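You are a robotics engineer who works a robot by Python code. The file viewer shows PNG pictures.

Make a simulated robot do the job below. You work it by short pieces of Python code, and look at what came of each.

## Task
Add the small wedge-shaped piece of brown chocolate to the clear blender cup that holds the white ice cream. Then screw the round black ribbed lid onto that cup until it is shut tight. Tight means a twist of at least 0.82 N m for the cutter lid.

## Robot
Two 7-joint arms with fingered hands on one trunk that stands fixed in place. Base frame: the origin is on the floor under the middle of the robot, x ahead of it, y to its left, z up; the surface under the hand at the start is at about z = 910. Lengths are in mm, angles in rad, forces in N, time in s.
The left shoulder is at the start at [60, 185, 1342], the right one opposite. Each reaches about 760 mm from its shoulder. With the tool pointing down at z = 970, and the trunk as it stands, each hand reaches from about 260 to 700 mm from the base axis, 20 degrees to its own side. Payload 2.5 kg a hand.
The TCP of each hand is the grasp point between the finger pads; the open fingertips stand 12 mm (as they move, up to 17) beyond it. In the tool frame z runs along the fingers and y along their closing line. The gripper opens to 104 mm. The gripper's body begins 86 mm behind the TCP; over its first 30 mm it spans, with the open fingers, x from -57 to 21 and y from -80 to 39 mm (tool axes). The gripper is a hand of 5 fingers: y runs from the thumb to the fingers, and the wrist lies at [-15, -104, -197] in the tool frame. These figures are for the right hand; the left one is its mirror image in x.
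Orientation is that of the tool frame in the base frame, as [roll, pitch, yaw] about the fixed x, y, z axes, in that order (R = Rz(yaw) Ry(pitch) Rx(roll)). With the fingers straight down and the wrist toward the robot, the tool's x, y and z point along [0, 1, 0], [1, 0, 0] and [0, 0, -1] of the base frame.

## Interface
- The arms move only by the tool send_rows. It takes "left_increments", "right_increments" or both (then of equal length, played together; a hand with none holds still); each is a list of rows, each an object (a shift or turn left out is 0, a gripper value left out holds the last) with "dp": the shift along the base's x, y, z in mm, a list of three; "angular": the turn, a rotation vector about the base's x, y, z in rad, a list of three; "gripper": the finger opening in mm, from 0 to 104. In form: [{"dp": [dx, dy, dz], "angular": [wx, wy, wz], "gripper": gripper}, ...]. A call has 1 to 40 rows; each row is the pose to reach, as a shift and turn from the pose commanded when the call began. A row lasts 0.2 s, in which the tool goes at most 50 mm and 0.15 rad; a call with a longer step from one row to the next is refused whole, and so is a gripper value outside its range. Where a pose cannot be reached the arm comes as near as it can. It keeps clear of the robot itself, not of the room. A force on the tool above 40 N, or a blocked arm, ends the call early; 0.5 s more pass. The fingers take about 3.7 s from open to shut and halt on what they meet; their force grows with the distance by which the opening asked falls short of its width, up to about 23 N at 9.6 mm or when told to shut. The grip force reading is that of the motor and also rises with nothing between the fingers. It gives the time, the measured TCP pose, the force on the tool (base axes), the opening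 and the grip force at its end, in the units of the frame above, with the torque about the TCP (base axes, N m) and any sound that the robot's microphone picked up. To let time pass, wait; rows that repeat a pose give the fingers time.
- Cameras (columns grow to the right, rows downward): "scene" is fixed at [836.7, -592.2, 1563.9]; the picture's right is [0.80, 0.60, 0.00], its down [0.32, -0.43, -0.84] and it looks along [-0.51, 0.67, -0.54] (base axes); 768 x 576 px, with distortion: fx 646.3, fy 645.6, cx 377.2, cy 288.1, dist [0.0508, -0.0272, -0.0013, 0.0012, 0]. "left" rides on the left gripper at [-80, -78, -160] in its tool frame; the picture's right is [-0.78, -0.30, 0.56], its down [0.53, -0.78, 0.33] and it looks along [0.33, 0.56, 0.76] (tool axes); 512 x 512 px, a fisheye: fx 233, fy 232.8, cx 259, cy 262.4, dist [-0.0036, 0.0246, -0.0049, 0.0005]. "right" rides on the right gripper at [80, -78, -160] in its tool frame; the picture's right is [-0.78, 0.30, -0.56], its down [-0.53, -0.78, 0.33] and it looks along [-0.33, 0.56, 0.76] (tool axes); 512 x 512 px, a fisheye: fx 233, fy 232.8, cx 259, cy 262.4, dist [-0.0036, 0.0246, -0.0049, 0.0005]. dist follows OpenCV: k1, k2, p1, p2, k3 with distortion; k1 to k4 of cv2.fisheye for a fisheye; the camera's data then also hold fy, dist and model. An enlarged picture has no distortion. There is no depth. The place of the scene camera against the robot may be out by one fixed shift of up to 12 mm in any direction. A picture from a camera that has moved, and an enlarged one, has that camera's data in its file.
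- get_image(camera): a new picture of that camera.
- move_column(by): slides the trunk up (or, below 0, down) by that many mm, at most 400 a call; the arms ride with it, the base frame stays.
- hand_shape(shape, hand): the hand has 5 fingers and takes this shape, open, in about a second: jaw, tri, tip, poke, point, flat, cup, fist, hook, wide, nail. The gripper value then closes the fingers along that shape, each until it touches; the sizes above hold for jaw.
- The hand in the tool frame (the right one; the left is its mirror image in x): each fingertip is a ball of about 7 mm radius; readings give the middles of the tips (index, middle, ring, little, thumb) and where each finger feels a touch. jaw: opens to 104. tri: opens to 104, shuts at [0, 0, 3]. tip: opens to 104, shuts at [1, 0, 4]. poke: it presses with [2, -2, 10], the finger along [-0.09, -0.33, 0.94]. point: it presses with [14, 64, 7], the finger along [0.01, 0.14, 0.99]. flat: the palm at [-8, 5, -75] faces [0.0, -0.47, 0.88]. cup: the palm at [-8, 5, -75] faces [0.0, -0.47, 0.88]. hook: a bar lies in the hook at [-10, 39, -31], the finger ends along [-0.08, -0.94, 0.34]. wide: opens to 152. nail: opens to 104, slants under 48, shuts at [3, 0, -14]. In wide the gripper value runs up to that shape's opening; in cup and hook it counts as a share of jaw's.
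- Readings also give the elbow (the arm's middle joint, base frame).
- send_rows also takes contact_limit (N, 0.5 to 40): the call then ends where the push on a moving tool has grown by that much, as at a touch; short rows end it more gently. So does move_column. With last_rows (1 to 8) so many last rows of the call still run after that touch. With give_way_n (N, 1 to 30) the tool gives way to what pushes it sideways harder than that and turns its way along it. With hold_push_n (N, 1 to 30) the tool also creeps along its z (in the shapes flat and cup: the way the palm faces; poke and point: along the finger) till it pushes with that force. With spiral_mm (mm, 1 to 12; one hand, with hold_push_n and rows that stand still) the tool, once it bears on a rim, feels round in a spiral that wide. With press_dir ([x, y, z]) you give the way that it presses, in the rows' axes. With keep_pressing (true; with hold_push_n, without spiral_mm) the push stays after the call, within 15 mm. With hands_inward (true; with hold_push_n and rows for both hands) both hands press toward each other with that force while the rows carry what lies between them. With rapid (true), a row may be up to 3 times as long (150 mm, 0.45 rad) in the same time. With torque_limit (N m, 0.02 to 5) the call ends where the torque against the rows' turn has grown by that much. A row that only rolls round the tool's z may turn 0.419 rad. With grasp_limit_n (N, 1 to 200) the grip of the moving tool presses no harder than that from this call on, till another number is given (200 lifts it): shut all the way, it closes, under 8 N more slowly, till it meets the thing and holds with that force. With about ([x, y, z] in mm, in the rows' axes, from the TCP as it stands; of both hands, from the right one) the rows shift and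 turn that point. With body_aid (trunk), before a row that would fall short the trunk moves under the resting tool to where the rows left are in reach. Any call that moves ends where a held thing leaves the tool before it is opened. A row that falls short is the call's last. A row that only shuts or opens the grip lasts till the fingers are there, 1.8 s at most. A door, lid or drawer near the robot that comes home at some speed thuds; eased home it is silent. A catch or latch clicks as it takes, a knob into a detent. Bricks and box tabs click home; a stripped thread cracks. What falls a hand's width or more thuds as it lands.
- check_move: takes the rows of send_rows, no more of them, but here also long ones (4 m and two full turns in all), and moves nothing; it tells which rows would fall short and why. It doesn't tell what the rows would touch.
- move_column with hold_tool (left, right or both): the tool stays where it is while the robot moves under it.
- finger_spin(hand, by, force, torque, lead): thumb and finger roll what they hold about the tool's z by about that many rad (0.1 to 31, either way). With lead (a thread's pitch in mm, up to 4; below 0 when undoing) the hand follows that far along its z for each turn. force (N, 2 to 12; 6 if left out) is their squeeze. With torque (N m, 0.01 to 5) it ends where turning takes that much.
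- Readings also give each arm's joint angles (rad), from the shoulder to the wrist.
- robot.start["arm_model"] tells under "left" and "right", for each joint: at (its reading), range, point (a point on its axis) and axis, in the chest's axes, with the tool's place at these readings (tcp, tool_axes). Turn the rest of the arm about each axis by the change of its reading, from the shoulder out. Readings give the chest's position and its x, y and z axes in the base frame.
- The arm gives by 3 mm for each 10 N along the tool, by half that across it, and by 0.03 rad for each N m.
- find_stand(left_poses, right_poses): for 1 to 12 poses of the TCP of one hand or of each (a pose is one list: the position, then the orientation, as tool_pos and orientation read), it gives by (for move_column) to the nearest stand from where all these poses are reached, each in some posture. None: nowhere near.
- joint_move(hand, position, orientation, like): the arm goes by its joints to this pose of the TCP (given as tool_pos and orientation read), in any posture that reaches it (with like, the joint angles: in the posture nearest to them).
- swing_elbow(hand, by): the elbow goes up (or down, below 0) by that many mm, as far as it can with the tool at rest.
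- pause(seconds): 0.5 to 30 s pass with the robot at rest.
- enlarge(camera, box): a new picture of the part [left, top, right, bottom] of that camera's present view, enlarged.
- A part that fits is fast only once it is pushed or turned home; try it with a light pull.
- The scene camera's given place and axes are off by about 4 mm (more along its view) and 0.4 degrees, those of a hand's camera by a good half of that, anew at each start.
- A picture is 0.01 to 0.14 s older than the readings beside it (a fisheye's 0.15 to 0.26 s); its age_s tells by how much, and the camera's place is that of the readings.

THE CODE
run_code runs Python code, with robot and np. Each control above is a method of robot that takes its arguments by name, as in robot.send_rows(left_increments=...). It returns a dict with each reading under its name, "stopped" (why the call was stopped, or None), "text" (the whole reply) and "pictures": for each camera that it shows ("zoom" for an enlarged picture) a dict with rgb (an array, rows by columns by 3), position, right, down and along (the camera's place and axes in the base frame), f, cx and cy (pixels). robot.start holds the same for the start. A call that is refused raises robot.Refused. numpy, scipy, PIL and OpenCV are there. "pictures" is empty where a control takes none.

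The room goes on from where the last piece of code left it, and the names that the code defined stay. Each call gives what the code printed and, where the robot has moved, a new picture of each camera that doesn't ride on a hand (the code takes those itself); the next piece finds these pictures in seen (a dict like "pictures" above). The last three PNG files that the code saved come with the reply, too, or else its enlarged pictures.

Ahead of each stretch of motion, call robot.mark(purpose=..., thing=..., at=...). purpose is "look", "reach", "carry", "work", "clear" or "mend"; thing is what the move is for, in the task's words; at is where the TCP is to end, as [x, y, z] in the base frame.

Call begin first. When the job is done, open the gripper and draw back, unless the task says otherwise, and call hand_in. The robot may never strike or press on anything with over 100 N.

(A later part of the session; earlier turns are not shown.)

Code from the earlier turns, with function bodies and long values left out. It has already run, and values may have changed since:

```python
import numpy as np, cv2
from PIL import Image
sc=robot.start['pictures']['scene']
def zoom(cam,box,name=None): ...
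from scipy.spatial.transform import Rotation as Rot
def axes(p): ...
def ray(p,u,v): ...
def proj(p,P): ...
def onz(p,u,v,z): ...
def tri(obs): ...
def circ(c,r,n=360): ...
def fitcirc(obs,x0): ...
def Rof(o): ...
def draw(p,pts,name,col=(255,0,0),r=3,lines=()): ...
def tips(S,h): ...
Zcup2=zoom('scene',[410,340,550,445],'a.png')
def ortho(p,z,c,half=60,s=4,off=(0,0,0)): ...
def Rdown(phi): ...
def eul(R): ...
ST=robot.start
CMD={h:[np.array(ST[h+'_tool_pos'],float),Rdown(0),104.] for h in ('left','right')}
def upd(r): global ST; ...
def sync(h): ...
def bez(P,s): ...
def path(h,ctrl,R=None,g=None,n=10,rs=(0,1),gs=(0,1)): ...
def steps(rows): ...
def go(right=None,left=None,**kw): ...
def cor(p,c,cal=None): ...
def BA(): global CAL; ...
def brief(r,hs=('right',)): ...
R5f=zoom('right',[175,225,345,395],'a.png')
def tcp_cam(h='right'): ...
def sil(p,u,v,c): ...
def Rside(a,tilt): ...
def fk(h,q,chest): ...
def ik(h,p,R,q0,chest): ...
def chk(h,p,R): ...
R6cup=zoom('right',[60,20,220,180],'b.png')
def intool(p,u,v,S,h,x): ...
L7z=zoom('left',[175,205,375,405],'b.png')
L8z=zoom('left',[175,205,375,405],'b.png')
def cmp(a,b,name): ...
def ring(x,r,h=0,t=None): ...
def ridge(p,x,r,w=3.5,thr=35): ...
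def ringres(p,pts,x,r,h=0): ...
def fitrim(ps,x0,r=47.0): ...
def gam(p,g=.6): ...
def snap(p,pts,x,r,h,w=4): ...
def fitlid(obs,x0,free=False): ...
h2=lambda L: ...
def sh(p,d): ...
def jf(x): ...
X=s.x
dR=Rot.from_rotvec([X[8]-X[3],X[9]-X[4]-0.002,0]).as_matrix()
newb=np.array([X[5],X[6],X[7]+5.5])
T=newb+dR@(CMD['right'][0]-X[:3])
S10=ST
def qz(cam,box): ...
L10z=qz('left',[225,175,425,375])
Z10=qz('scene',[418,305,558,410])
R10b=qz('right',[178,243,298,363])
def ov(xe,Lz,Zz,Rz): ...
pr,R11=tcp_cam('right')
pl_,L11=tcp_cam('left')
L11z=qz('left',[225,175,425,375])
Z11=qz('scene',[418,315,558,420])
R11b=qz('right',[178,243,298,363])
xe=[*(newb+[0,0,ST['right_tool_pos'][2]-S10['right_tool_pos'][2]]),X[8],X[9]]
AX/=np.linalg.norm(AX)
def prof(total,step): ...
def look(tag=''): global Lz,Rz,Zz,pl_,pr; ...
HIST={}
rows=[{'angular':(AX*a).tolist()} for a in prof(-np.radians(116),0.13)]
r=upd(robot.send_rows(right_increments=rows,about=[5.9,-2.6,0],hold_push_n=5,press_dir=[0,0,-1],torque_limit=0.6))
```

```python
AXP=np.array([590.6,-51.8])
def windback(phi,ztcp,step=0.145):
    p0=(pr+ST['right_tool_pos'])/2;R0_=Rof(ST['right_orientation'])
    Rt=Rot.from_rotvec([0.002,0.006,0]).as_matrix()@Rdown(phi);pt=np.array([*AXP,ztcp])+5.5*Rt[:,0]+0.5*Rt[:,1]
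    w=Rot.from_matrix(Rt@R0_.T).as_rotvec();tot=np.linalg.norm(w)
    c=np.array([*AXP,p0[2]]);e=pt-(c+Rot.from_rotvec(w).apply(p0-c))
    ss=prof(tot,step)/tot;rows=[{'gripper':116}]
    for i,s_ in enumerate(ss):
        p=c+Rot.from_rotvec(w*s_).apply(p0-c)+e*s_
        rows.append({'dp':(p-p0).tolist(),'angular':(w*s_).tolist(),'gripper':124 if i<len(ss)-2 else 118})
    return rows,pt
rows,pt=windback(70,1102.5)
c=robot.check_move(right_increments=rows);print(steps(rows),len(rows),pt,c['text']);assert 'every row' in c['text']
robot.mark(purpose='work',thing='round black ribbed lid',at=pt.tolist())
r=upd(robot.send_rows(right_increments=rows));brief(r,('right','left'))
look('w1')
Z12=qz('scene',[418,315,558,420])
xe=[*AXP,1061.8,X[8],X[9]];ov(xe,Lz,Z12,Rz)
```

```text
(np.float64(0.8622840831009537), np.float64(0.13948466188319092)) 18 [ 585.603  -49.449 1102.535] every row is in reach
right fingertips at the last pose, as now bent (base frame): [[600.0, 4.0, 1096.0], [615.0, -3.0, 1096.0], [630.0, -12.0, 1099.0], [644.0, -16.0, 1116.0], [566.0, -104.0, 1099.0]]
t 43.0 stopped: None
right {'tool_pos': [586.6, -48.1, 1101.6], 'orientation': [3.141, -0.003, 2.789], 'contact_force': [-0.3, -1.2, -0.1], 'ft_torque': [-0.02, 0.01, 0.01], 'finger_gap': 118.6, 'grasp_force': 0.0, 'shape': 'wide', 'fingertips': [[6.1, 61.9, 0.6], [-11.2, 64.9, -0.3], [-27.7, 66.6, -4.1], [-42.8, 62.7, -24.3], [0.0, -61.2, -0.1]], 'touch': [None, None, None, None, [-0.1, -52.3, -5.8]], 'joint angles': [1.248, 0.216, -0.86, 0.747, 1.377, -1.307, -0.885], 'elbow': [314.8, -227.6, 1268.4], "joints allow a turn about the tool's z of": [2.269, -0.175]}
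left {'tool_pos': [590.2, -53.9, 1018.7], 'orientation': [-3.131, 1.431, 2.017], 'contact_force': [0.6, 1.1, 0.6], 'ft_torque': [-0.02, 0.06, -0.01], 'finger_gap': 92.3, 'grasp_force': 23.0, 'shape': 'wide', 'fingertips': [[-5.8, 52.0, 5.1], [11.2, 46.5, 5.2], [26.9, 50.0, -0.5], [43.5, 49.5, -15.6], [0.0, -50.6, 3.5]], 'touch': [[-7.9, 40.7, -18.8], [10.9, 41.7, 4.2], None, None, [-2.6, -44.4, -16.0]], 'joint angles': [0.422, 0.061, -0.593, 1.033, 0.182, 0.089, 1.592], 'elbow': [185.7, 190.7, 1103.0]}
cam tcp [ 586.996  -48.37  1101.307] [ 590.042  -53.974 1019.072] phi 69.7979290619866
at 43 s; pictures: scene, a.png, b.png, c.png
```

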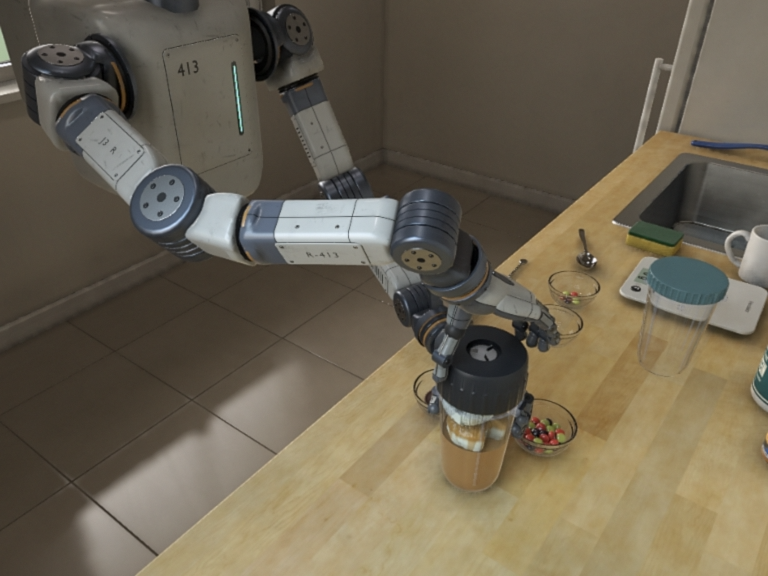

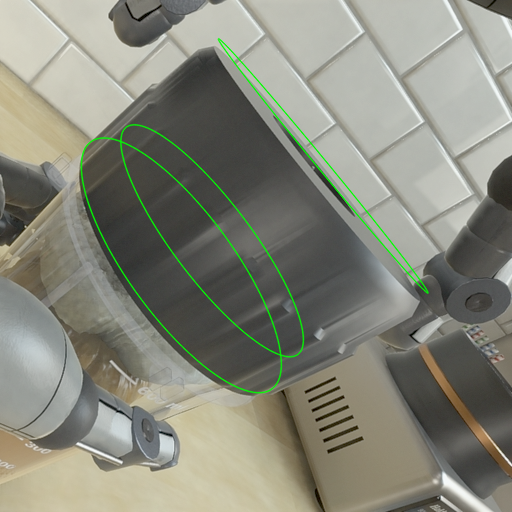

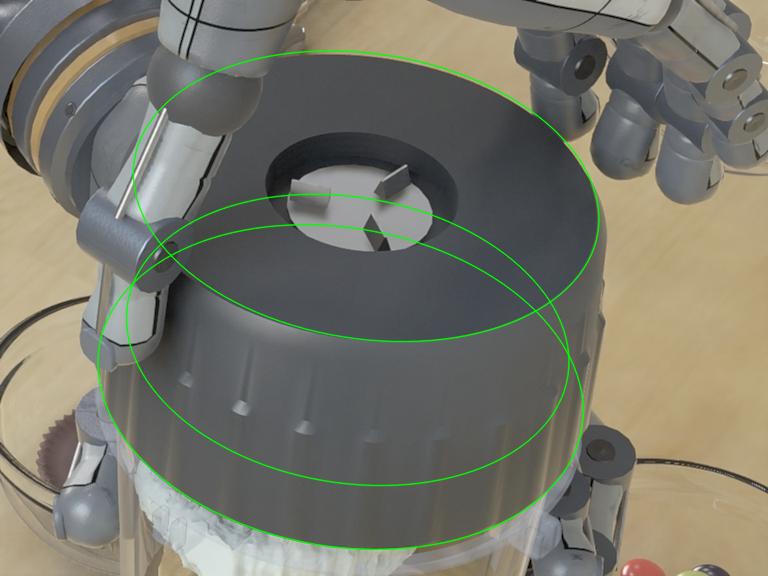

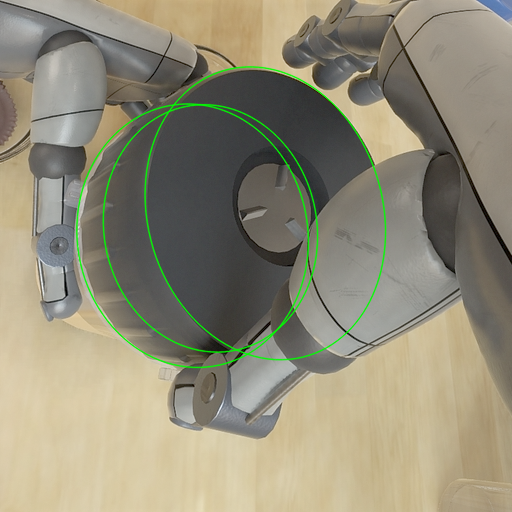

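```python
r=upd(robot.send_rows(right_increments=[{'dp':[-0.8,-1.7,0],'gripper':112},{'dp':[-0.8,-1.7,0],'gripper':88}]));brief(r,('right',))
pr,_=tcp_cam('right');p0=(pr+ST['right_tool_pos'])/2
ab=np.array([*(AXP-p0[:2]),0]);print('about',ab)
assert not r['stopped'] and ST['right_finger_gap']>92
robot.mark(purpose='work',thing='round black ribbed lid',at=[595,-48,1100])
rows=[{'angular':(AX*a).tolist()} for a in prof(-np.radians(120),0.11)]
r=upd(robot.send_rows(right_increments=rows,about=ab.tolist(),hold_push_n=4,press_dir=[0,0,-1],torque_limit=0.4));brief(r,('right','left'))
look('s2')
```

```text
t 44.8 stopped: None
right {'tool_pos': [587.2, -50.4, 1105.0], 'orientation': [3.133, -0.005, 2.79], 'contact_force': [-3.1, -1.4, 7.0], 'ft_torque': [0.33, -0.08, 0.06], 'finger_gap': 93.9, 'grasp_force': 15.4, 'shape': 'wide', 'fingertips': [[6.6, 60.6, 2.6], [-11.1, 56.0, 2.8], [-28.2, 57.0, -0.3], [-43.4, 54.1, -16.8], [-0.2, -55.8, 1.9]], 'touch': [[5.9, 49.8, -8.0], [-10.2, 49.9, 3.2], None, None, [1.6, -50.2, -4.1]], 'joint angles': [1.25, 0.222, -0.853, 0.749, 1.384, -1.312, -0.89], 'elbow': [317.1, -228.9, 1269.3], "joints allow a turn about the tool's z of": [2.269, -0.175]}
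about [ 4.004 -2.02   0.   ]
t 47.5 stopped: stopped in row 11 (right hand): the torque grew by the amount asked; the commanded pose is now the measured one
right {'tool_pos': [588.5, -48.0, 1104.9], 'orientation': [3.13, -0.004, 1.938], 'contact_force': [-1.7, -2.6, 1.3], 'ft_torque': [0.06, -0.2, 0.36], 'finger_gap': 94.0, 'grasp_force': 15.6, 'shape': 'wide', 'fingertips': [[6.3, 58.1, 2.9], [-10.8, 55.0, 4.0], [-28.2, 57.0, -0.3], [-43.4, 54.1, -16.8], [0.0, -57.7, 2.4]], 'touch': [[7.4, 49.0, -6.5], [-10.1, 49.9, 3.3], None, None, [-0.1, -51.0, -2.6]], 'joint angles': [1.112, 0.342, -0.949, 1.311, 0.773, -1.243, 0.389], 'elbow': [299.2, -260.7, 1237.6], "joints allow a turn about the tool's z of": [1.396, -1.047]}
left {'tool_pos': [590.0, -51.5, 1019.3], 'orientation': [-3.014, 1.429, 2.116], 'contact_force': [2.1, 2.4, 0.5], 'ft_torque': [-0.09, 0.19, -0.37], 'finger_gap': 91.6, 'grasp_force': 22.8, 'shape': 'wide', 'fingertips': [[-6.2, 51.0, 5.1], [10.0, 47.1, 6.4], [26.9, 50.0, -0.5], [43.5, 49.5, -15.6], [1.0, -51.8, 2.9]], 'touch': [[-7.7, 41.3, -20.0], [10.0, 41.9, 4.9], None, None, [-1.1, -44.2, -16.8]], 'joint angles': [0.445, 0.094, -0.641, 1.033, 0.206, 0.086, 1.632], 'elbow': [189.3, 196.4, 1104.2]}
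stopped in row 11 (right hand) : the torque grew by the amount asked; the commanded pose is now the measured one
cam tcp [ 587.518  -47.106 1104.696] [ 589.348  -53.101 1020.673] phi 21.03922069635354
at 47 s; pictures: scene, a.png, b.png
```

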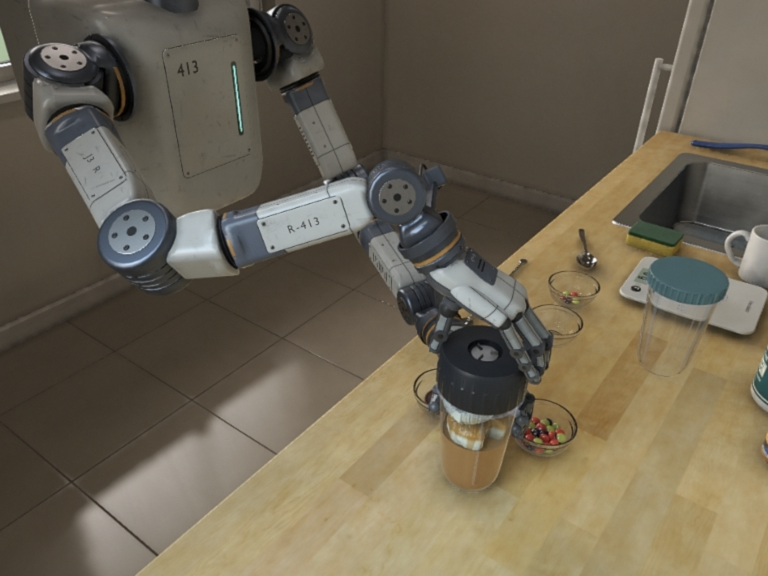

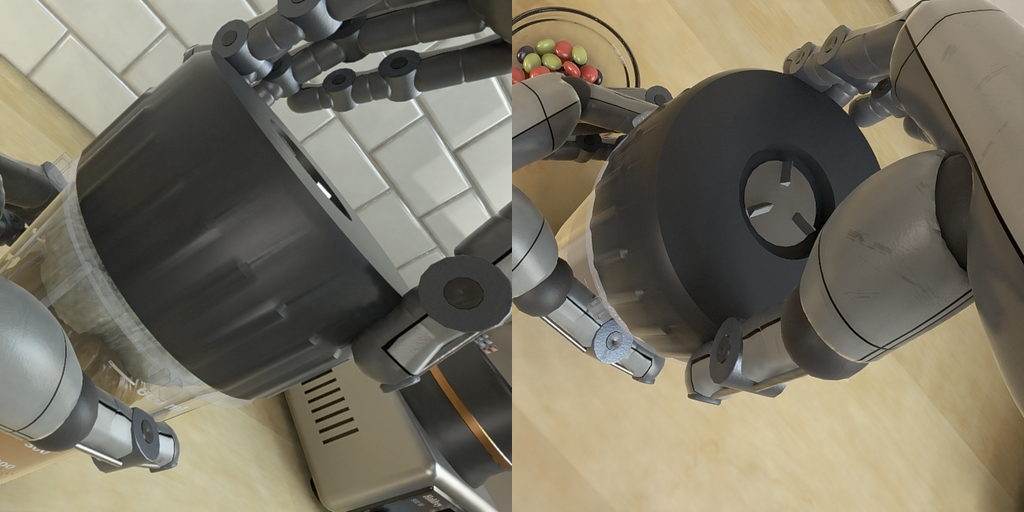

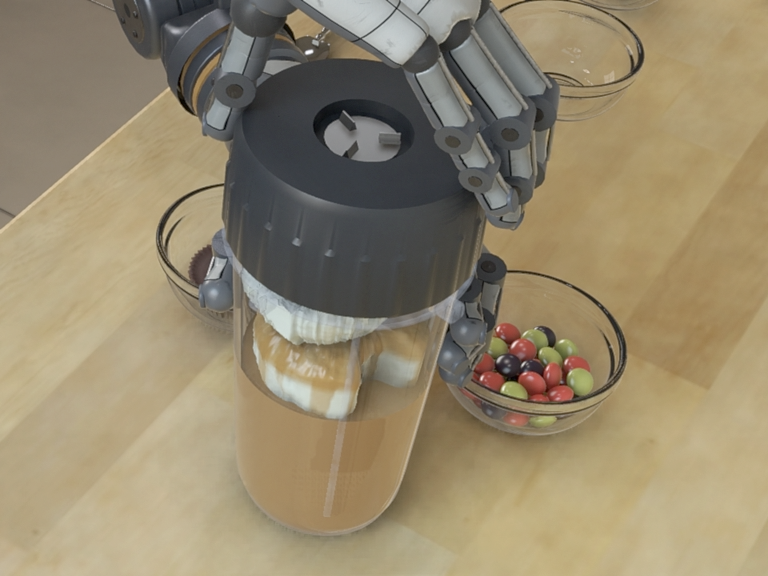

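```python
def view(p,target,fov_mm,size=(1000,560)):
    o=p['position'];z=np.array(target)-o;D=np.linalg.norm(z);z/=D;x=np.cross(z,[0,0,1.]);x/=np.linalg.norm(x);y=np.cross(z,x)
    f=size[0]*D/fov_mm;u,v=np.meshgrid(np.arange(size[0])-size[0]/2,np.arange(size[1])-size[1]/2)
    P=o+D*(z+u.reshape(-1,1)*x/f+v.reshape(-1,1)*y/f);q=proj(p,P).astype(np.float32).reshape(size[1],size[0],2)
    return dict(rgb=cv2.remap(p['rgb'],q[...,0],q[...,1],cv2.INTER_CUBIC),position=o,right=x,down=y,along=z,f=f,cx=size[0]/2,cy=size[1]/2)
tg=[*AXP,1070]
Lc2=qz('left',[225,205,365,345])
ims=[view(cor(p,'l'),tg,130,(1000,420))['rgb'] for p in (L8z,HIST['set'][1],Lc2)]
Image.fromarray(gam(dict(rgb=np.vstack(ims)),.75)['rgb']).save('a.png')
Z13=qz('scene',[418,315,558,420])
draw(gam(sh(cor(Z13,'s'),X[16:19])),[],'b.png',lines=[ring([*AXP,1060,X[8],X[9]],52),ring([*AXP,1060,X[8],X[9]],48,51.5)])
Z13b=qz('scene',[430,370,530,445]);Image.fromarray(gam(Z13b,.75)['rgb']).save('c.png')
```

```text
at 47 s; pictures: a.png, b.png, c.png
```

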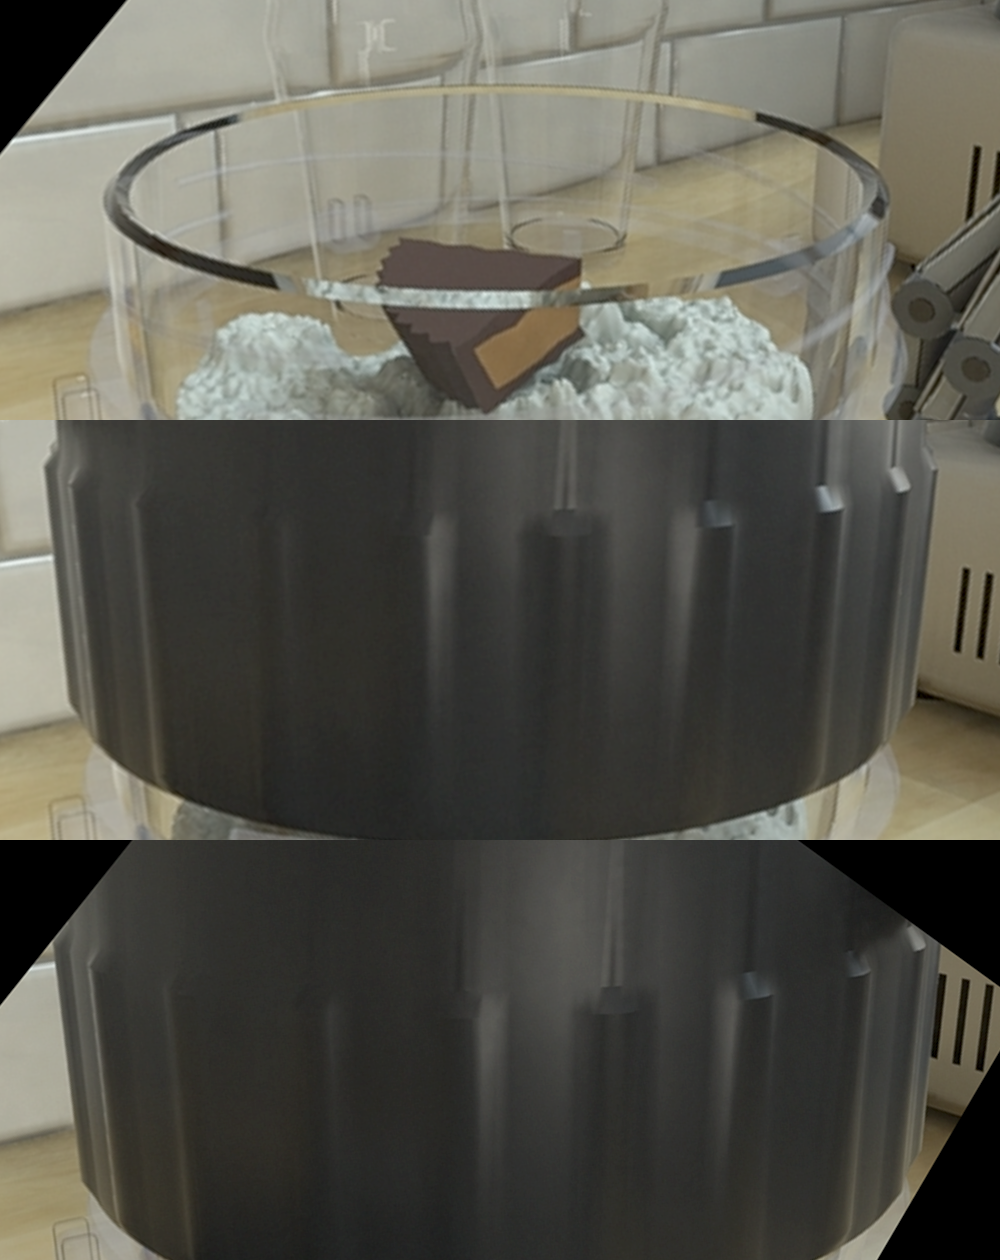

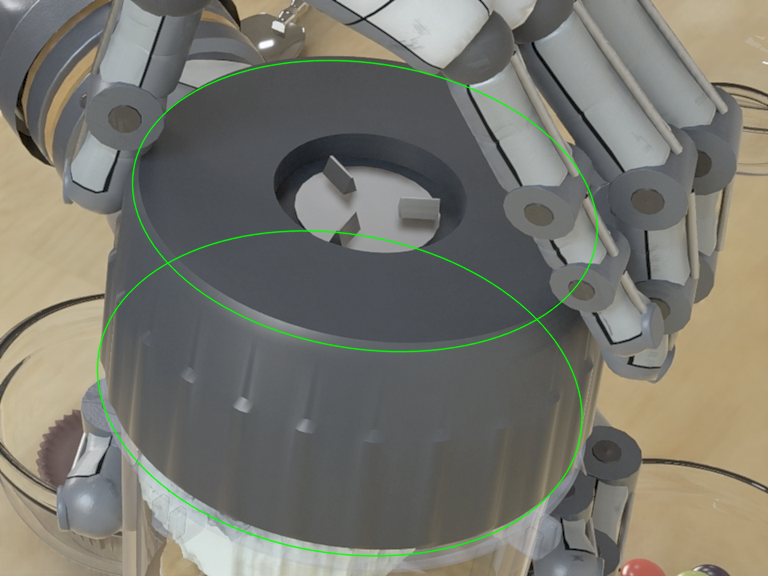

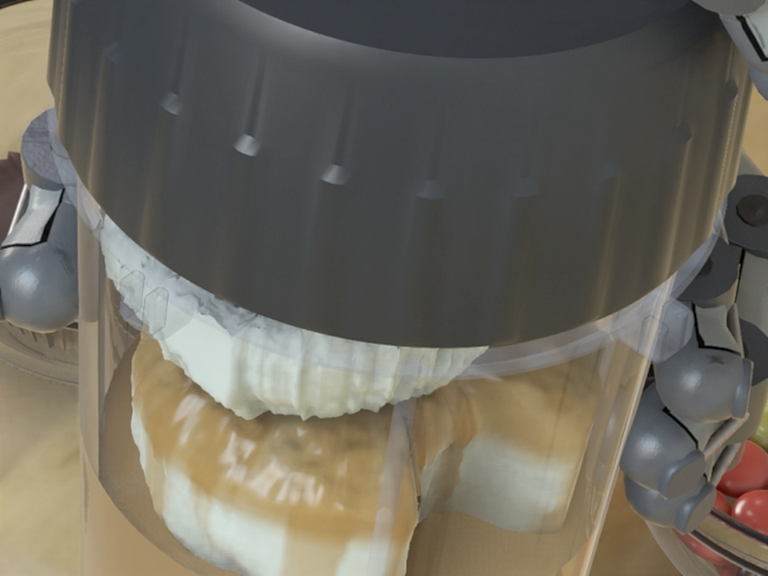

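```python
p0=(pr+ST['right_tool_pos'])/2
ab=np.array([*(np.array([592,-50.8])-p0[:2]),0]);print('about',ab)
rows=[{'angular':(AX*-0.025*i).tolist(),'gripper':80} for i in range(1,17)]
r=upd(robot.send_rows(right_increments=rows,about=ab.tolist(),hold_push_n=8,press_dir=[0,0,-1],torque_limit=0.68));brief(r,('right','left'))
look('s3')
```

```text
about [ 3.991 -3.247  0.   ]
t 52.0 stopped: stopped in row 11 (right hand): the torque grew by the amount asked; the commanded pose is now the measured one
right {'tool_pos': [587.6, -45.5, 1106.0], 'orientation': [3.13, -0.003, 1.755], 'contact_force': [-3.5, -2.3, 2.2], 'ft_torque': [-0.03, -0.05, 0.83], 'finger_gap': 94.6, 'grasp_force': 22.9, 'shape': 'wide', 'fingertips': [[3.5, 58.5, 2.1], [-12.0, 55.7, 4.4], [-28.2, 57.0, -0.3], [-43.4, 54.1, -16.8], [3.0, -55.0, 2.1]], 'touch': [[5.7, 50.4, -6.1], [-10.2, 50.0, 4.3], None, None, [3.6, -49.5, -3.7]], 'joint angles': [1.105, 0.307, -0.96, 1.34, 0.635, -1.326, 0.614], 'elbow': [301.4, -250.0, 1233.9], "joints allow a turn about the tool's z of": [1.222, -1.222]}
left {'tool_pos': [588.4, -49.8, 1019.3], 'orientation': [-3.023, 1.427, 2.067], 'contact_force': [4.7, 3.2, -0.4], 'ft_torque': [-0.06, 0.06, -0.81], 'finger_gap': 100.3, 'grasp_force': 23.6, 'shape': 'wide', 'fingertips': [[-6.0, 52.2, 4.7], [10.5, 47.4, 6.9], [26.9, 50.0, -0.5], [43.5, 49.5, -15.6], [0.0, -53.2, 4.1]], 'touch': [[-7.4, 40.5, -20.1], [10.0, 41.4, 5.2], None, None, [-1.7, -43.3, -15.8]], 'joint angles': [0.49, 0.148, -0.731, 1.023, 0.241, 0.11, 1.691], 'elbow': [198.8, 213.8, 1109.9]}
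stopped in row 11 (right hand) : the torque grew by the amount asked; the commanded pose is now the measured one
cam tcp [ 587.764  -46.252 1104.376] [ 589.813  -51.062 1019.336] phi 10.554093045459467
at 52 s; pictures: scene, a.png, b.png
```

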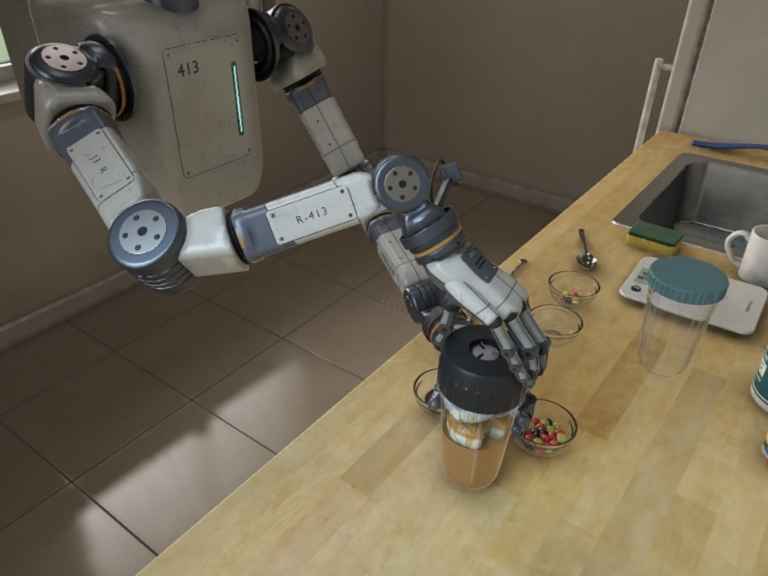

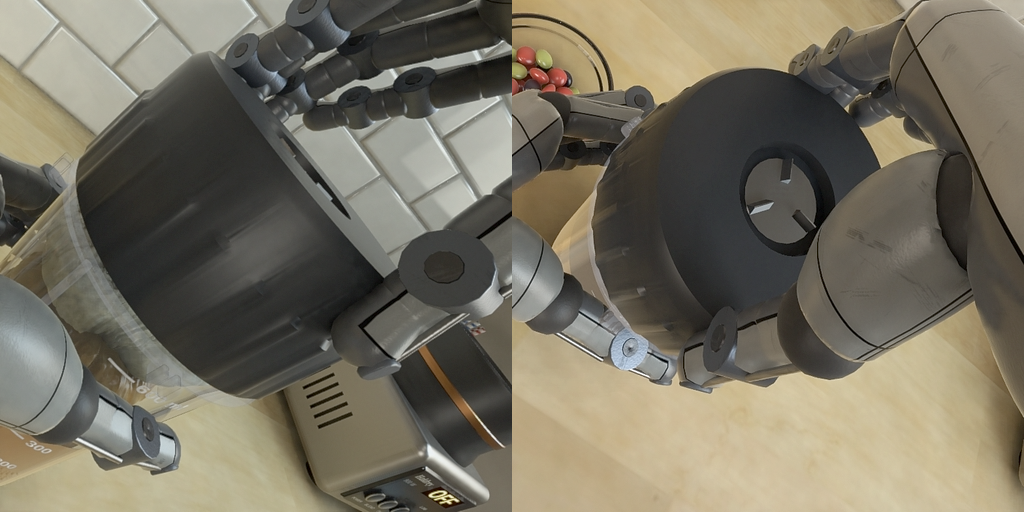

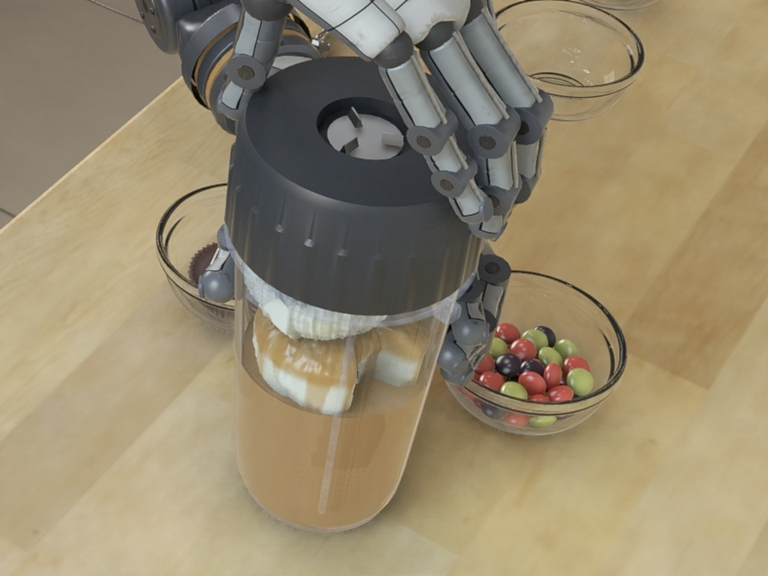

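```python
p0=(pr+ST['right_tool_pos'])/2
ab=np.array([*(np.array([591,-49.3])-p0[:2]),0]);print('about',ab)
rows=[{'angular':(AX*-0.014*i).tolist()} for i in range(1,9)]
r=upd(robot.send_rows(right_increments=rows,about=ab.tolist(),hold_push_n=6,press_dir=[0,0,-1],torque_limit=0.38));brief(r,('right','left'))
look('s4')
```

```text
about [ 3.318 -3.424  0.   ]
t 54.1 stopped: None
right {'tool_pos': [587.8, -45.1, 1103.5], 'orientation': [3.132, 0.0, 1.649], 'contact_force': [-4.3, -2.4, 5.8], 'ft_torque': [0.04, -0.1, 0.99], 'finger_gap': 94.7, 'grasp_force': 23.1, 'shape': 'wide', 'fingertips': [[6.3, 57.7, 2.9], [-10.9, 55.5, 2.5], [-28.2, 57.0, -0.3], [-43.4, 54.1, -16.8], [-2.8, -55.7, 2.1]], 'touch': [[6.4, 49.2, -5.9], [-9.2, 50.1, 3.6], None, None, [-2.9, -48.9, -4.7]], 'joint angles': [1.107, 0.276, -0.967, 1.332, 0.565, -1.375, 0.726], 'elbow': [303.9, -244.1, 1234.5], "joints allow a turn about the tool's z of": [1.222, -1.222]}
left {'tool_pos': [588.4, -49.8, 1018.9], 'orientation': [-3.006, 1.426, 2.079], 'contact_force': [3.7, 3.7, 0.9], 'ft_torque': [-0.04, 0.15, -0.92], 'finger_gap': 99.8, 'grasp_force': 23.6, 'shape': 'wide', 'fingertips': [[-5.6, 51.3, 5.1], [10.5, 47.4, 6.9], [26.9, 50.0, -0.5], [43.5, 49.5, -15.6], [0.0, -53.2, 4.1]], 'touch': [[-7.8, 40.2, -18.5], [10.1, 41.2, 5.4], None, None, [-2.3, -44.2, -14.9]], 'joint angles': [0.497, 0.15, -0.74, 1.014, 0.243, 0.115, 1.698], 'elbow': [202.0, 214.5, 1109.9]}
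cam tcp [ 588.738  -44.342 1102.956] [ 588.317  -50.095 1019.741] phi 4.480740417072752
at 54 s; pictures: scene, a.png, b.png
```

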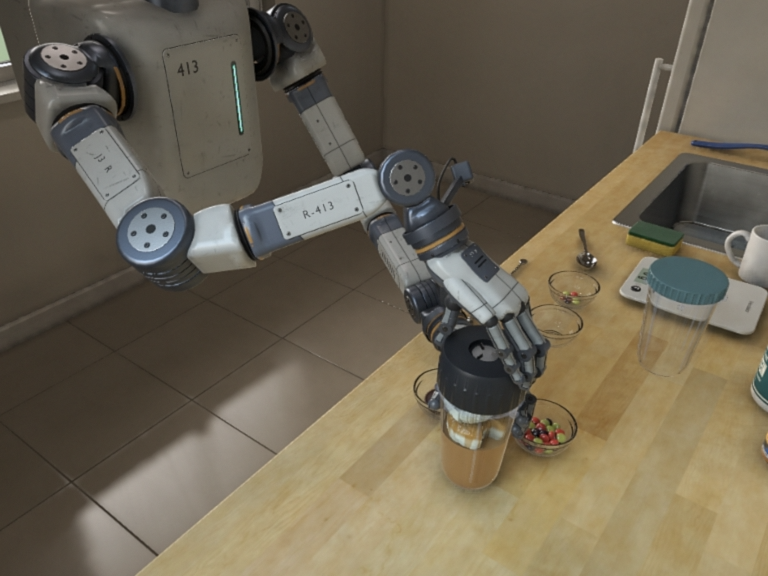

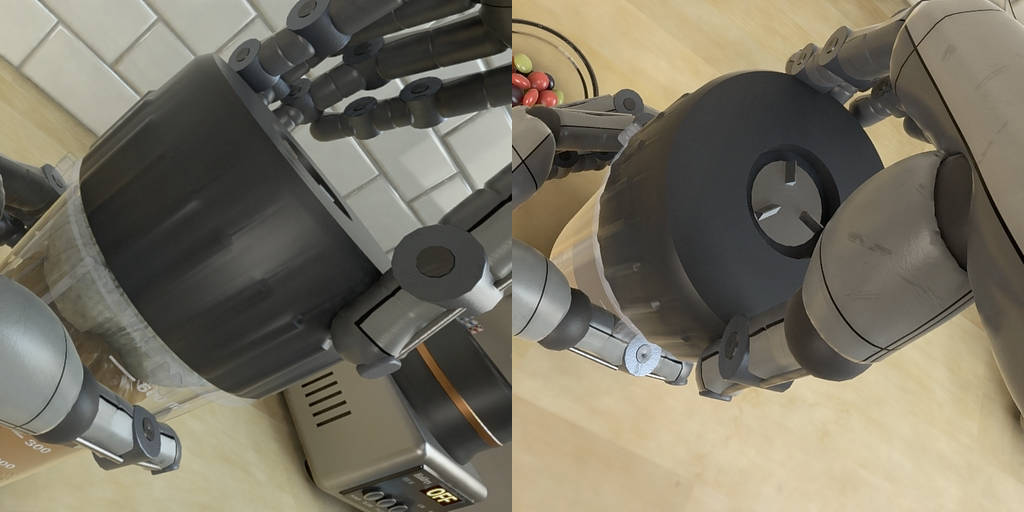

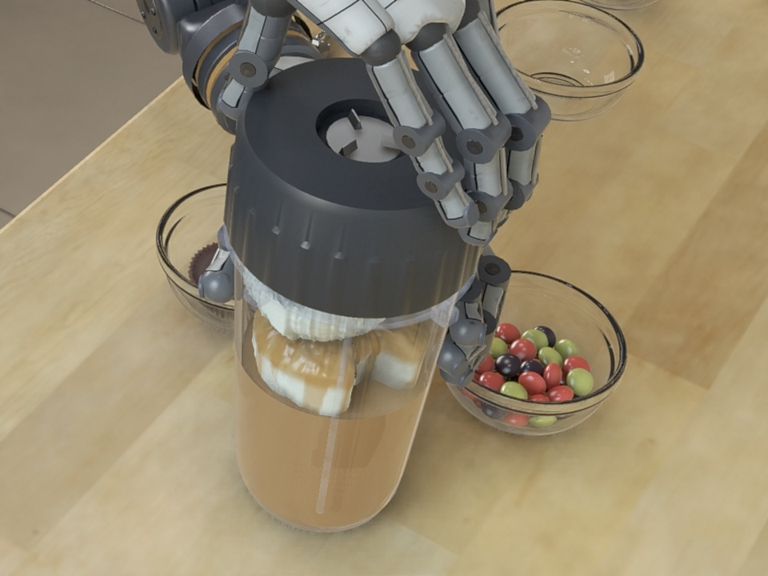

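```python
def unwrap(p,c,r,z0=1040,z1=1080,s=5):
    th=np.radians(np.arange(0,360,1/3.5));zz=np.arange(z1,z0,-1/s);T,Zg=np.meshgrid(th,zz)
    P=np.stack([c[0]+r*np.cos(T).ravel(),c[1]+r*np.sin(T).ravel(),Zg.ravel()],1);q=proj(p,P).astype(np.float32).reshape(T.shape+(2,))
    im=cv2.remap(p['rgb'],q[...,0],q[...,1],cv2.INTER_CUBIC)
    for z in range(z0,z1,5): im[int((z1-z)*s)-1,::12]=(255,0,0) if z%10==0 else (255,255,0)
    return im
c0=[588.5,-51.5]
Lc3=qz('left',[215,205,365,355]);Z14=qz('scene',[425,365,535,448])
ims=[unwrap(cor(L7z,'l'),c0,48.5),unwrap(cor(Zcup2,'s'),c0,48.5),unwrap(cor(R5f,'r'),c0,48.5),unwrap(cor(R6cup,'r'),c0,48.5)]
Image.fromarray(np.vstack(ims)).save('a.png')
tg=[590.5,-50.5,1052]
ims=[view(cor(p,'l'),tg,135,(1000,440))['rgb'] for p in (L8z,HIST['set'][1],Lc3)]
Image.fromarray(gam(dict(rgb=np.vstack(ims)),.75)['rgb']).save('b.png')
Image.fromarray(gam(Z14,.8)['rgb']).save('c.png')
```

```text
at 54 s; pictures: a.png, b.png, c.png
```

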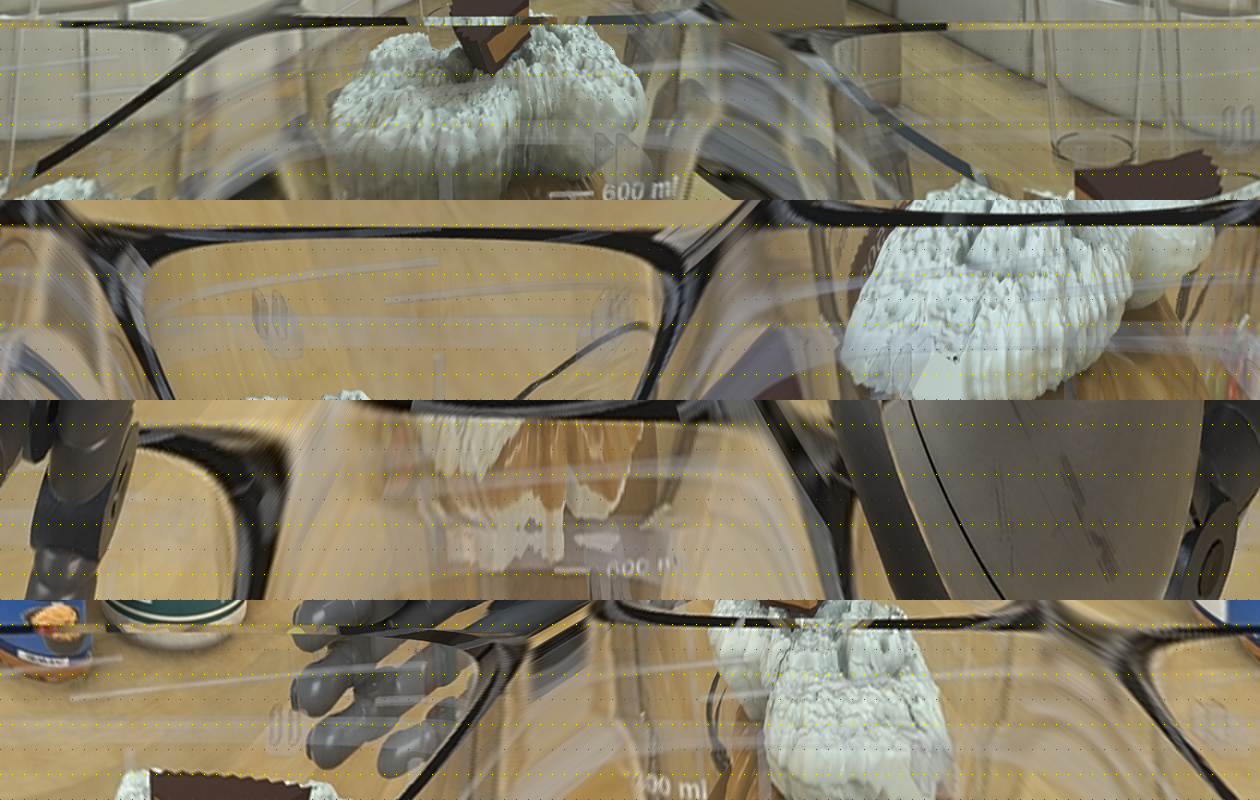

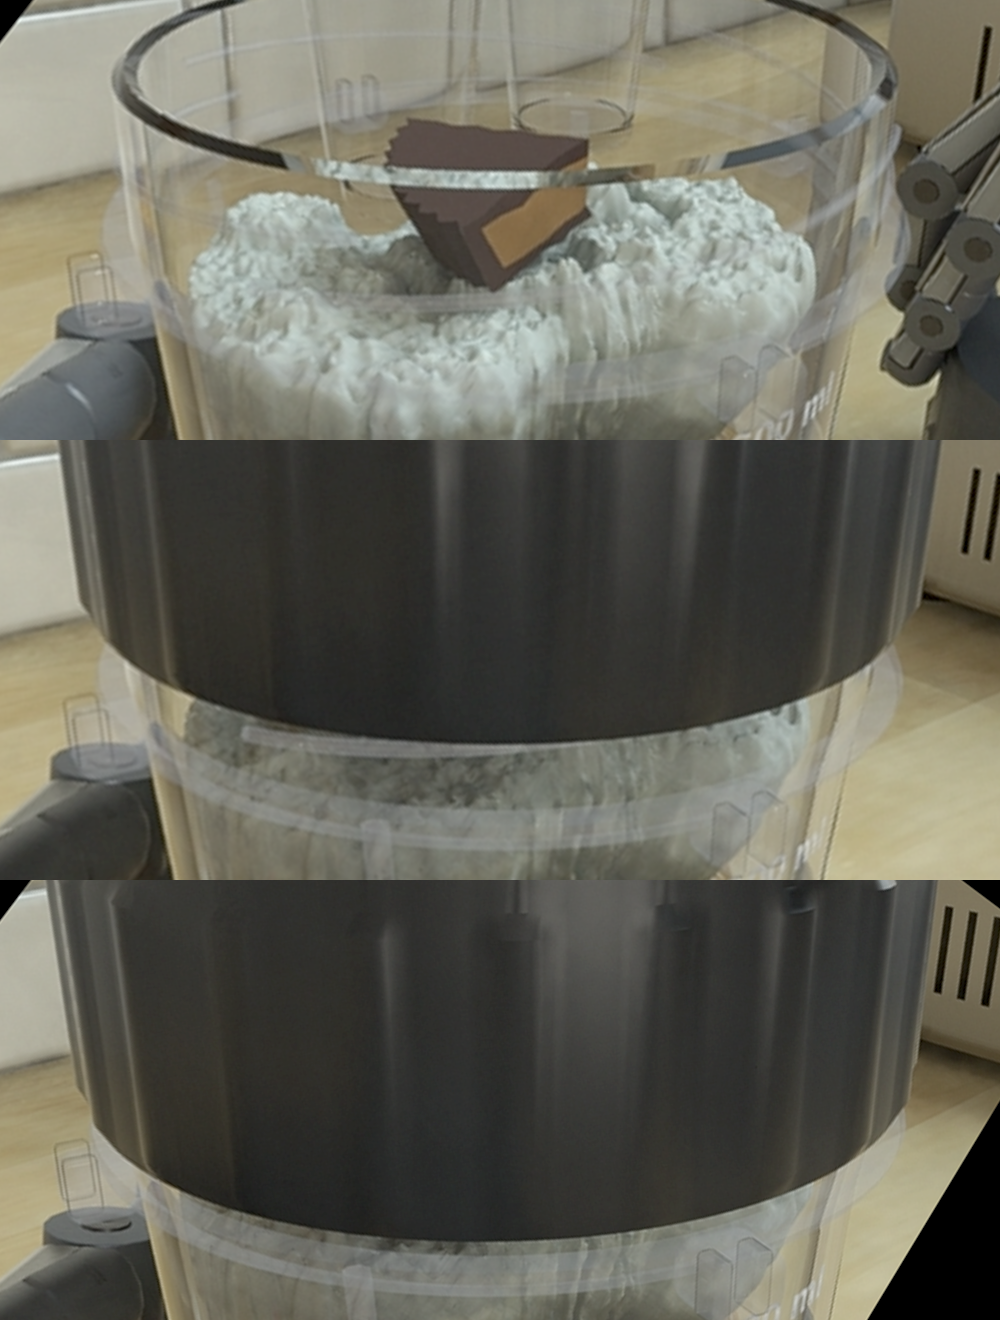

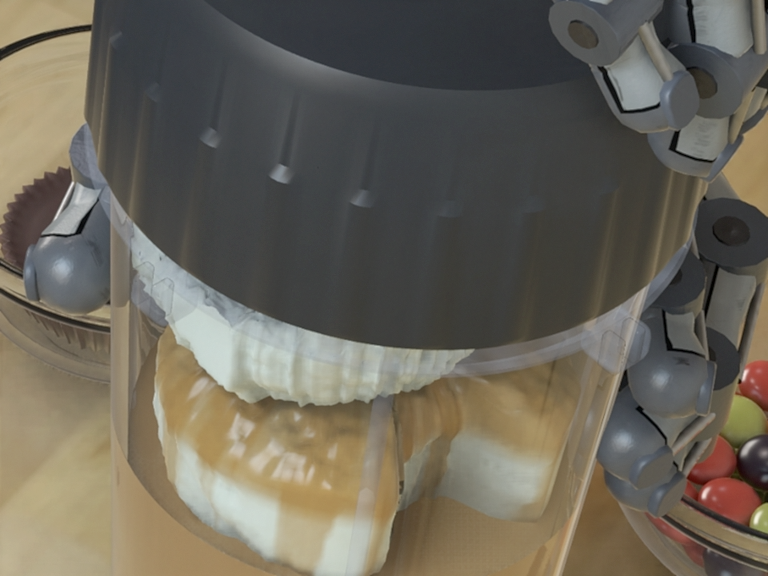

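```python
TR=[480,-215,1230]
robot.mark(purpose='clear',thing='round black ribbed lid and clear blender cup',at=TR)
r=upd(robot.send_rows(right_increments=[{'gripper':126}]));brief(r,('right','left'))
assert not r['stopped'] and ST['right_finger_gap']>115
sync('right');sync('left');CMD['right'][2]=126
n=10
pR=path('right',[CMD['right'][0]+[0,0,90],[570,-90,1225],TR],None,None,n=n)
pL=([{'gripper':float(g)} for g in np.minimum(84+5.5*np.arange(n),124)],[CMD['left'][0],CMD['left'][1],124])
print(steps(pR[0]),robot.check_move(right_increments=pR[0])['text'][:40])
r=go(right=pR,left=pL);brief(r,('right','left'))
assert not r['stopped'] and ST['left_finger_gap']>112
p0=CMD['left'][0];zt=CMD['left'][1][:,2]
TL=p0-zt*185+[0,0,55]
robot.mark(purpose='clear',thing='clear blender cup',at=TL.tolist())
pL=path('left',[p0-zt*120,TL],None,None,n=9)
r=go(left=pL);brief(r,('left',))
Zf=qz('scene',[360,305,626,505]);Image.fromarray(Zf['rgb']).save('a.png')
_,Lf=tcp_cam('left');u,v=proj(cor(Lf,'l'),[590,-51,1035])[0]
Lfz=qz('left',[int(u-55),int(v-55),int(u+55),int(v+55)]);Image.fromarray(view(cor(Lfz,'l'),[590,-51,1035],190,(760,760))['rgb']).save('b.png')
cmp(sc,robot.get_image(camera='scene')['pictures']['scene'],'c.png')
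```

```text
t 56.5 stopped: None
right {'tool_pos': [587.7, -45.8, 1105.3], 'orientation': [3.128, 0.002, 1.68], 'contact_force': [-0.9, -1.0, -0.1], 'mean force': [-0.44, -0.88, -0.11], 'ft_torque': [-0.03, -0.01, 0.01], 'finger_gap': 126.3, 'grasp_force': 0.1, 'shape': 'wide', 'fingertips': [[5.7, 69.9, -4.2], [-11.5, 70.2, -2.5], [-28.4, 71.5, -6.5], [-43.3, 67.2, -27.3], [0.4, -71.6, -4.9]], 'joint angles': [1.103, 0.286, -0.965, 1.344, 0.578, -1.367, 0.7], 'elbow': [301.0, -248.7, 1230.7], 'hand out of reach, approached as far as the arm can': "row 1 (row 1: the arm can't take that pose from this posture; short by 0.0 mm and 0.07 rad)", "joints allow a turn about the tool's z of": [1.222, -1.222]}
left {'tool_pos': [590.3, -52.0, 1018.4], 'orientation': [-3.024, 1.428, 2.087], 'contact_force': [-2.8, 0.2, 0.5], 'mean force': [-1.46, 1.52, 0.86], 'ft_torque': [-0.02, 0.02, 0.0], 'finger_gap': 98.9, 'grasp_force': 23.2, 'shape': 'wide', 'fingertips': [[-5.6, 48.6, 4.7], [10.5, 47.4, 6.9], [26.9, 50.0, -0.5], [43.5, 49.5, -15.6], [-0.4, -52.1, 2.8]], 'touch': [[-7.9, 41.6, -16.4], [11.2, 40.7, 5.1], None, None, [-1.7, -43.8, -16.4]], 'joint angles': [0.466, 0.119, -0.681, 1.025, 0.222, 0.098, 1.656], 'elbow': [193.1, 201.8, 1107.7]}
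(np.float64(42.53499345179782), np.float64(0.0)) every row is in reach
right fingertips a
t 58.9 stopped: None
right {'tool_pos': [481.8, -214.3, 1226.2], 'orientation': [3.128, 0.002, 1.68], 'contact_force': [-0.3, -0.6, -0.1], 'ft_torque': [-0.02, 0.01, -0.01], 'finger_gap': 126.4, 'grasp_force': 0.1, 'shape': 'wide', 'fingertips': [[5.7, 69.9, -4.2], [-11.5, 70.2, -2.5], [-28.4, 71.5, -6.5], [-43.3, 67.2, -27.3], [0.4, -71.6, -4.9]], 'joint angles': [1.059, 0.887, -0.586, 1.951, 1.014, -1.682, 0.588], 'elbow': [223.0, -383.6, 1266.4], "joints allow a turn about the tool's z of": [2.618, -2.094]}
left {'tool_pos': [589.9, -50.6, 1018.0], 'orientation': [-3.024, 1.428, 2.087], 'contact_force': [0.2, 0.5, 0.3], 'ft_torque': [-0.01, -0.06, -0.04], 'finger_gap': 123.8, 'grasp_force': 0.0, 'shape': 'wide', 'fingertips': [[-5.8, 68.2, -3.3], [10.6, 68.9, -2.2], [26.5, 69.2, -6.0], [42.6, 66.1, -26.1], [-0.5, -69.1, -3.3]], 'joint angles': [0.468, 0.117, -0.681, 1.019, 0.222, 0.103, 1.656], 'elbow': [194.5, 208.1, 1110.1], "joints allow a turn about the tool's z of": [0.524, -1.92]}
t 61.1 stopped: None
left {'tool_pos': [518.7, 118.1, 1098.5], 'orientation': [-3.04, 1.426, 2.073], 'contact_force': [0.0, -0.7, -0.9], 'ft_torque': [0.02, 0.03, 0.03], 'finger_gap': 123.8, 'grasp_force': 0.0, 'shape': 'wide', 'fingertips': [[-5.8, 68.2, -3.3], [10.6, 68.9, -2.2], [26.5, 69.2, -6.0], [42.6, 66.1, -26.1], [-0.5, -69.1, -3.3]], 'joint angles': [0.208, 0.82, -0.592, 1.738, 0.456, -0.009, 1.838], 'elbow': [116.9, 374.4, 1159.6], "joints allow a turn about the tool's z of": [1.571, -2.967]}
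at 61 s; pictures: scene, a.png, b.png, c.png
```

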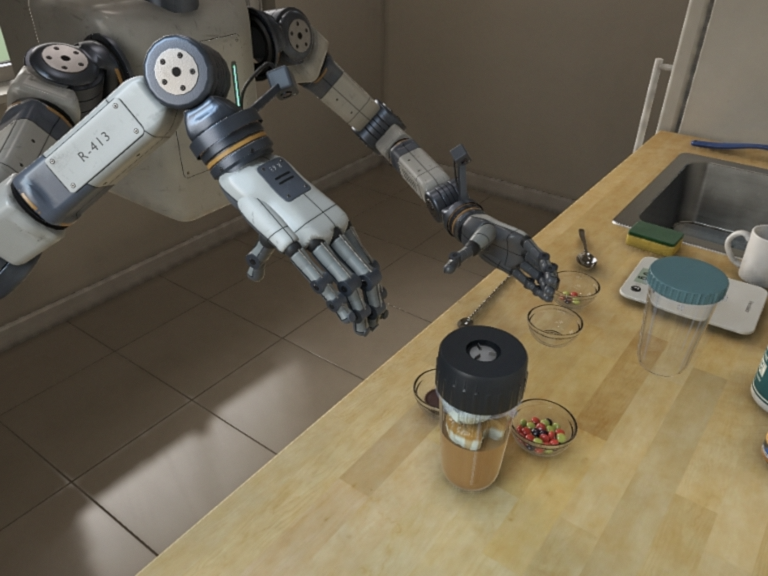

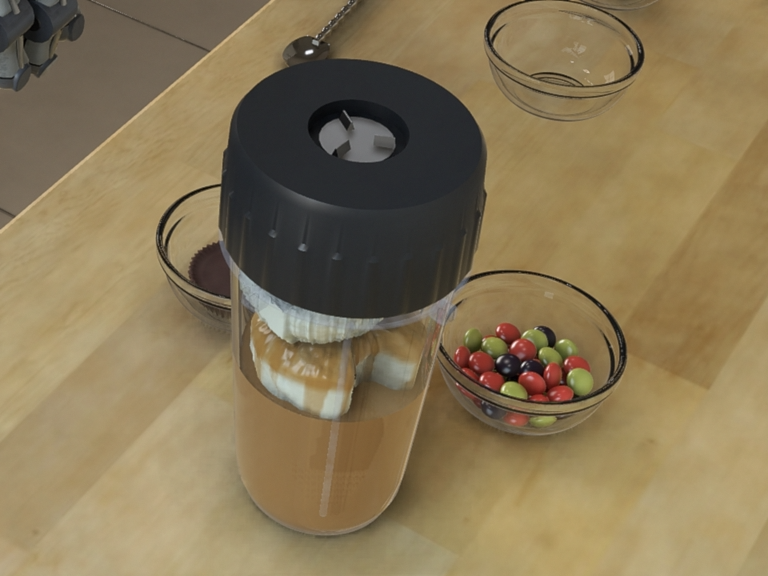

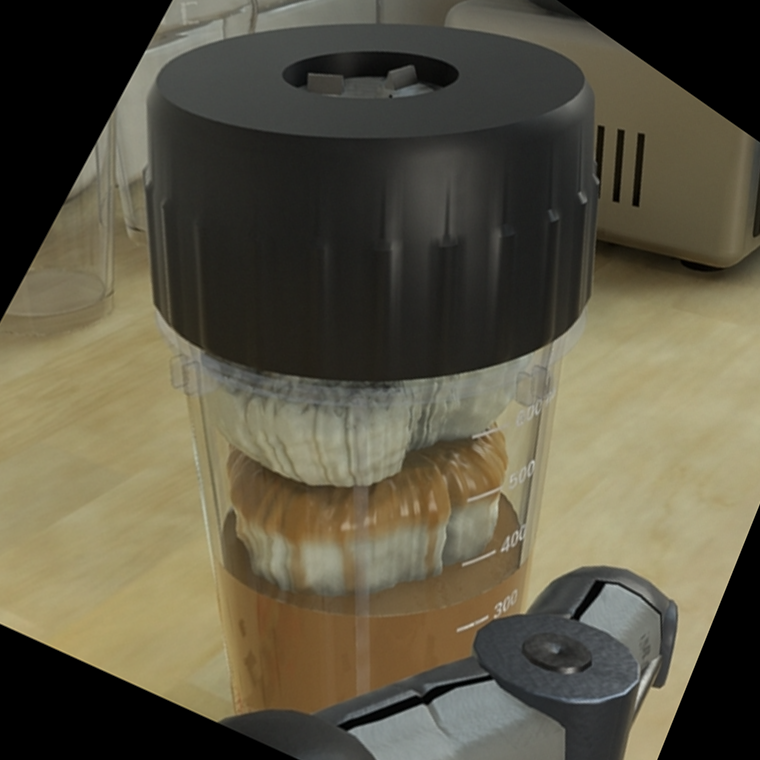

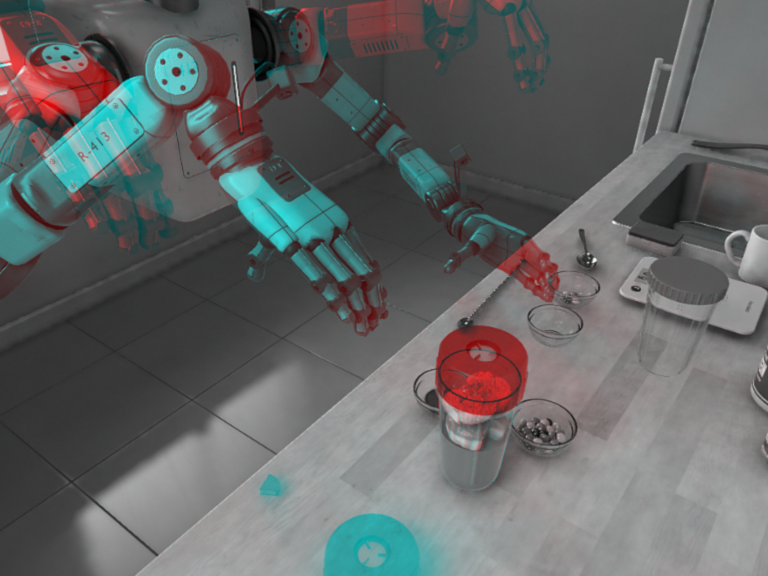

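Request:
hand_in()

```text
Handed in.
```

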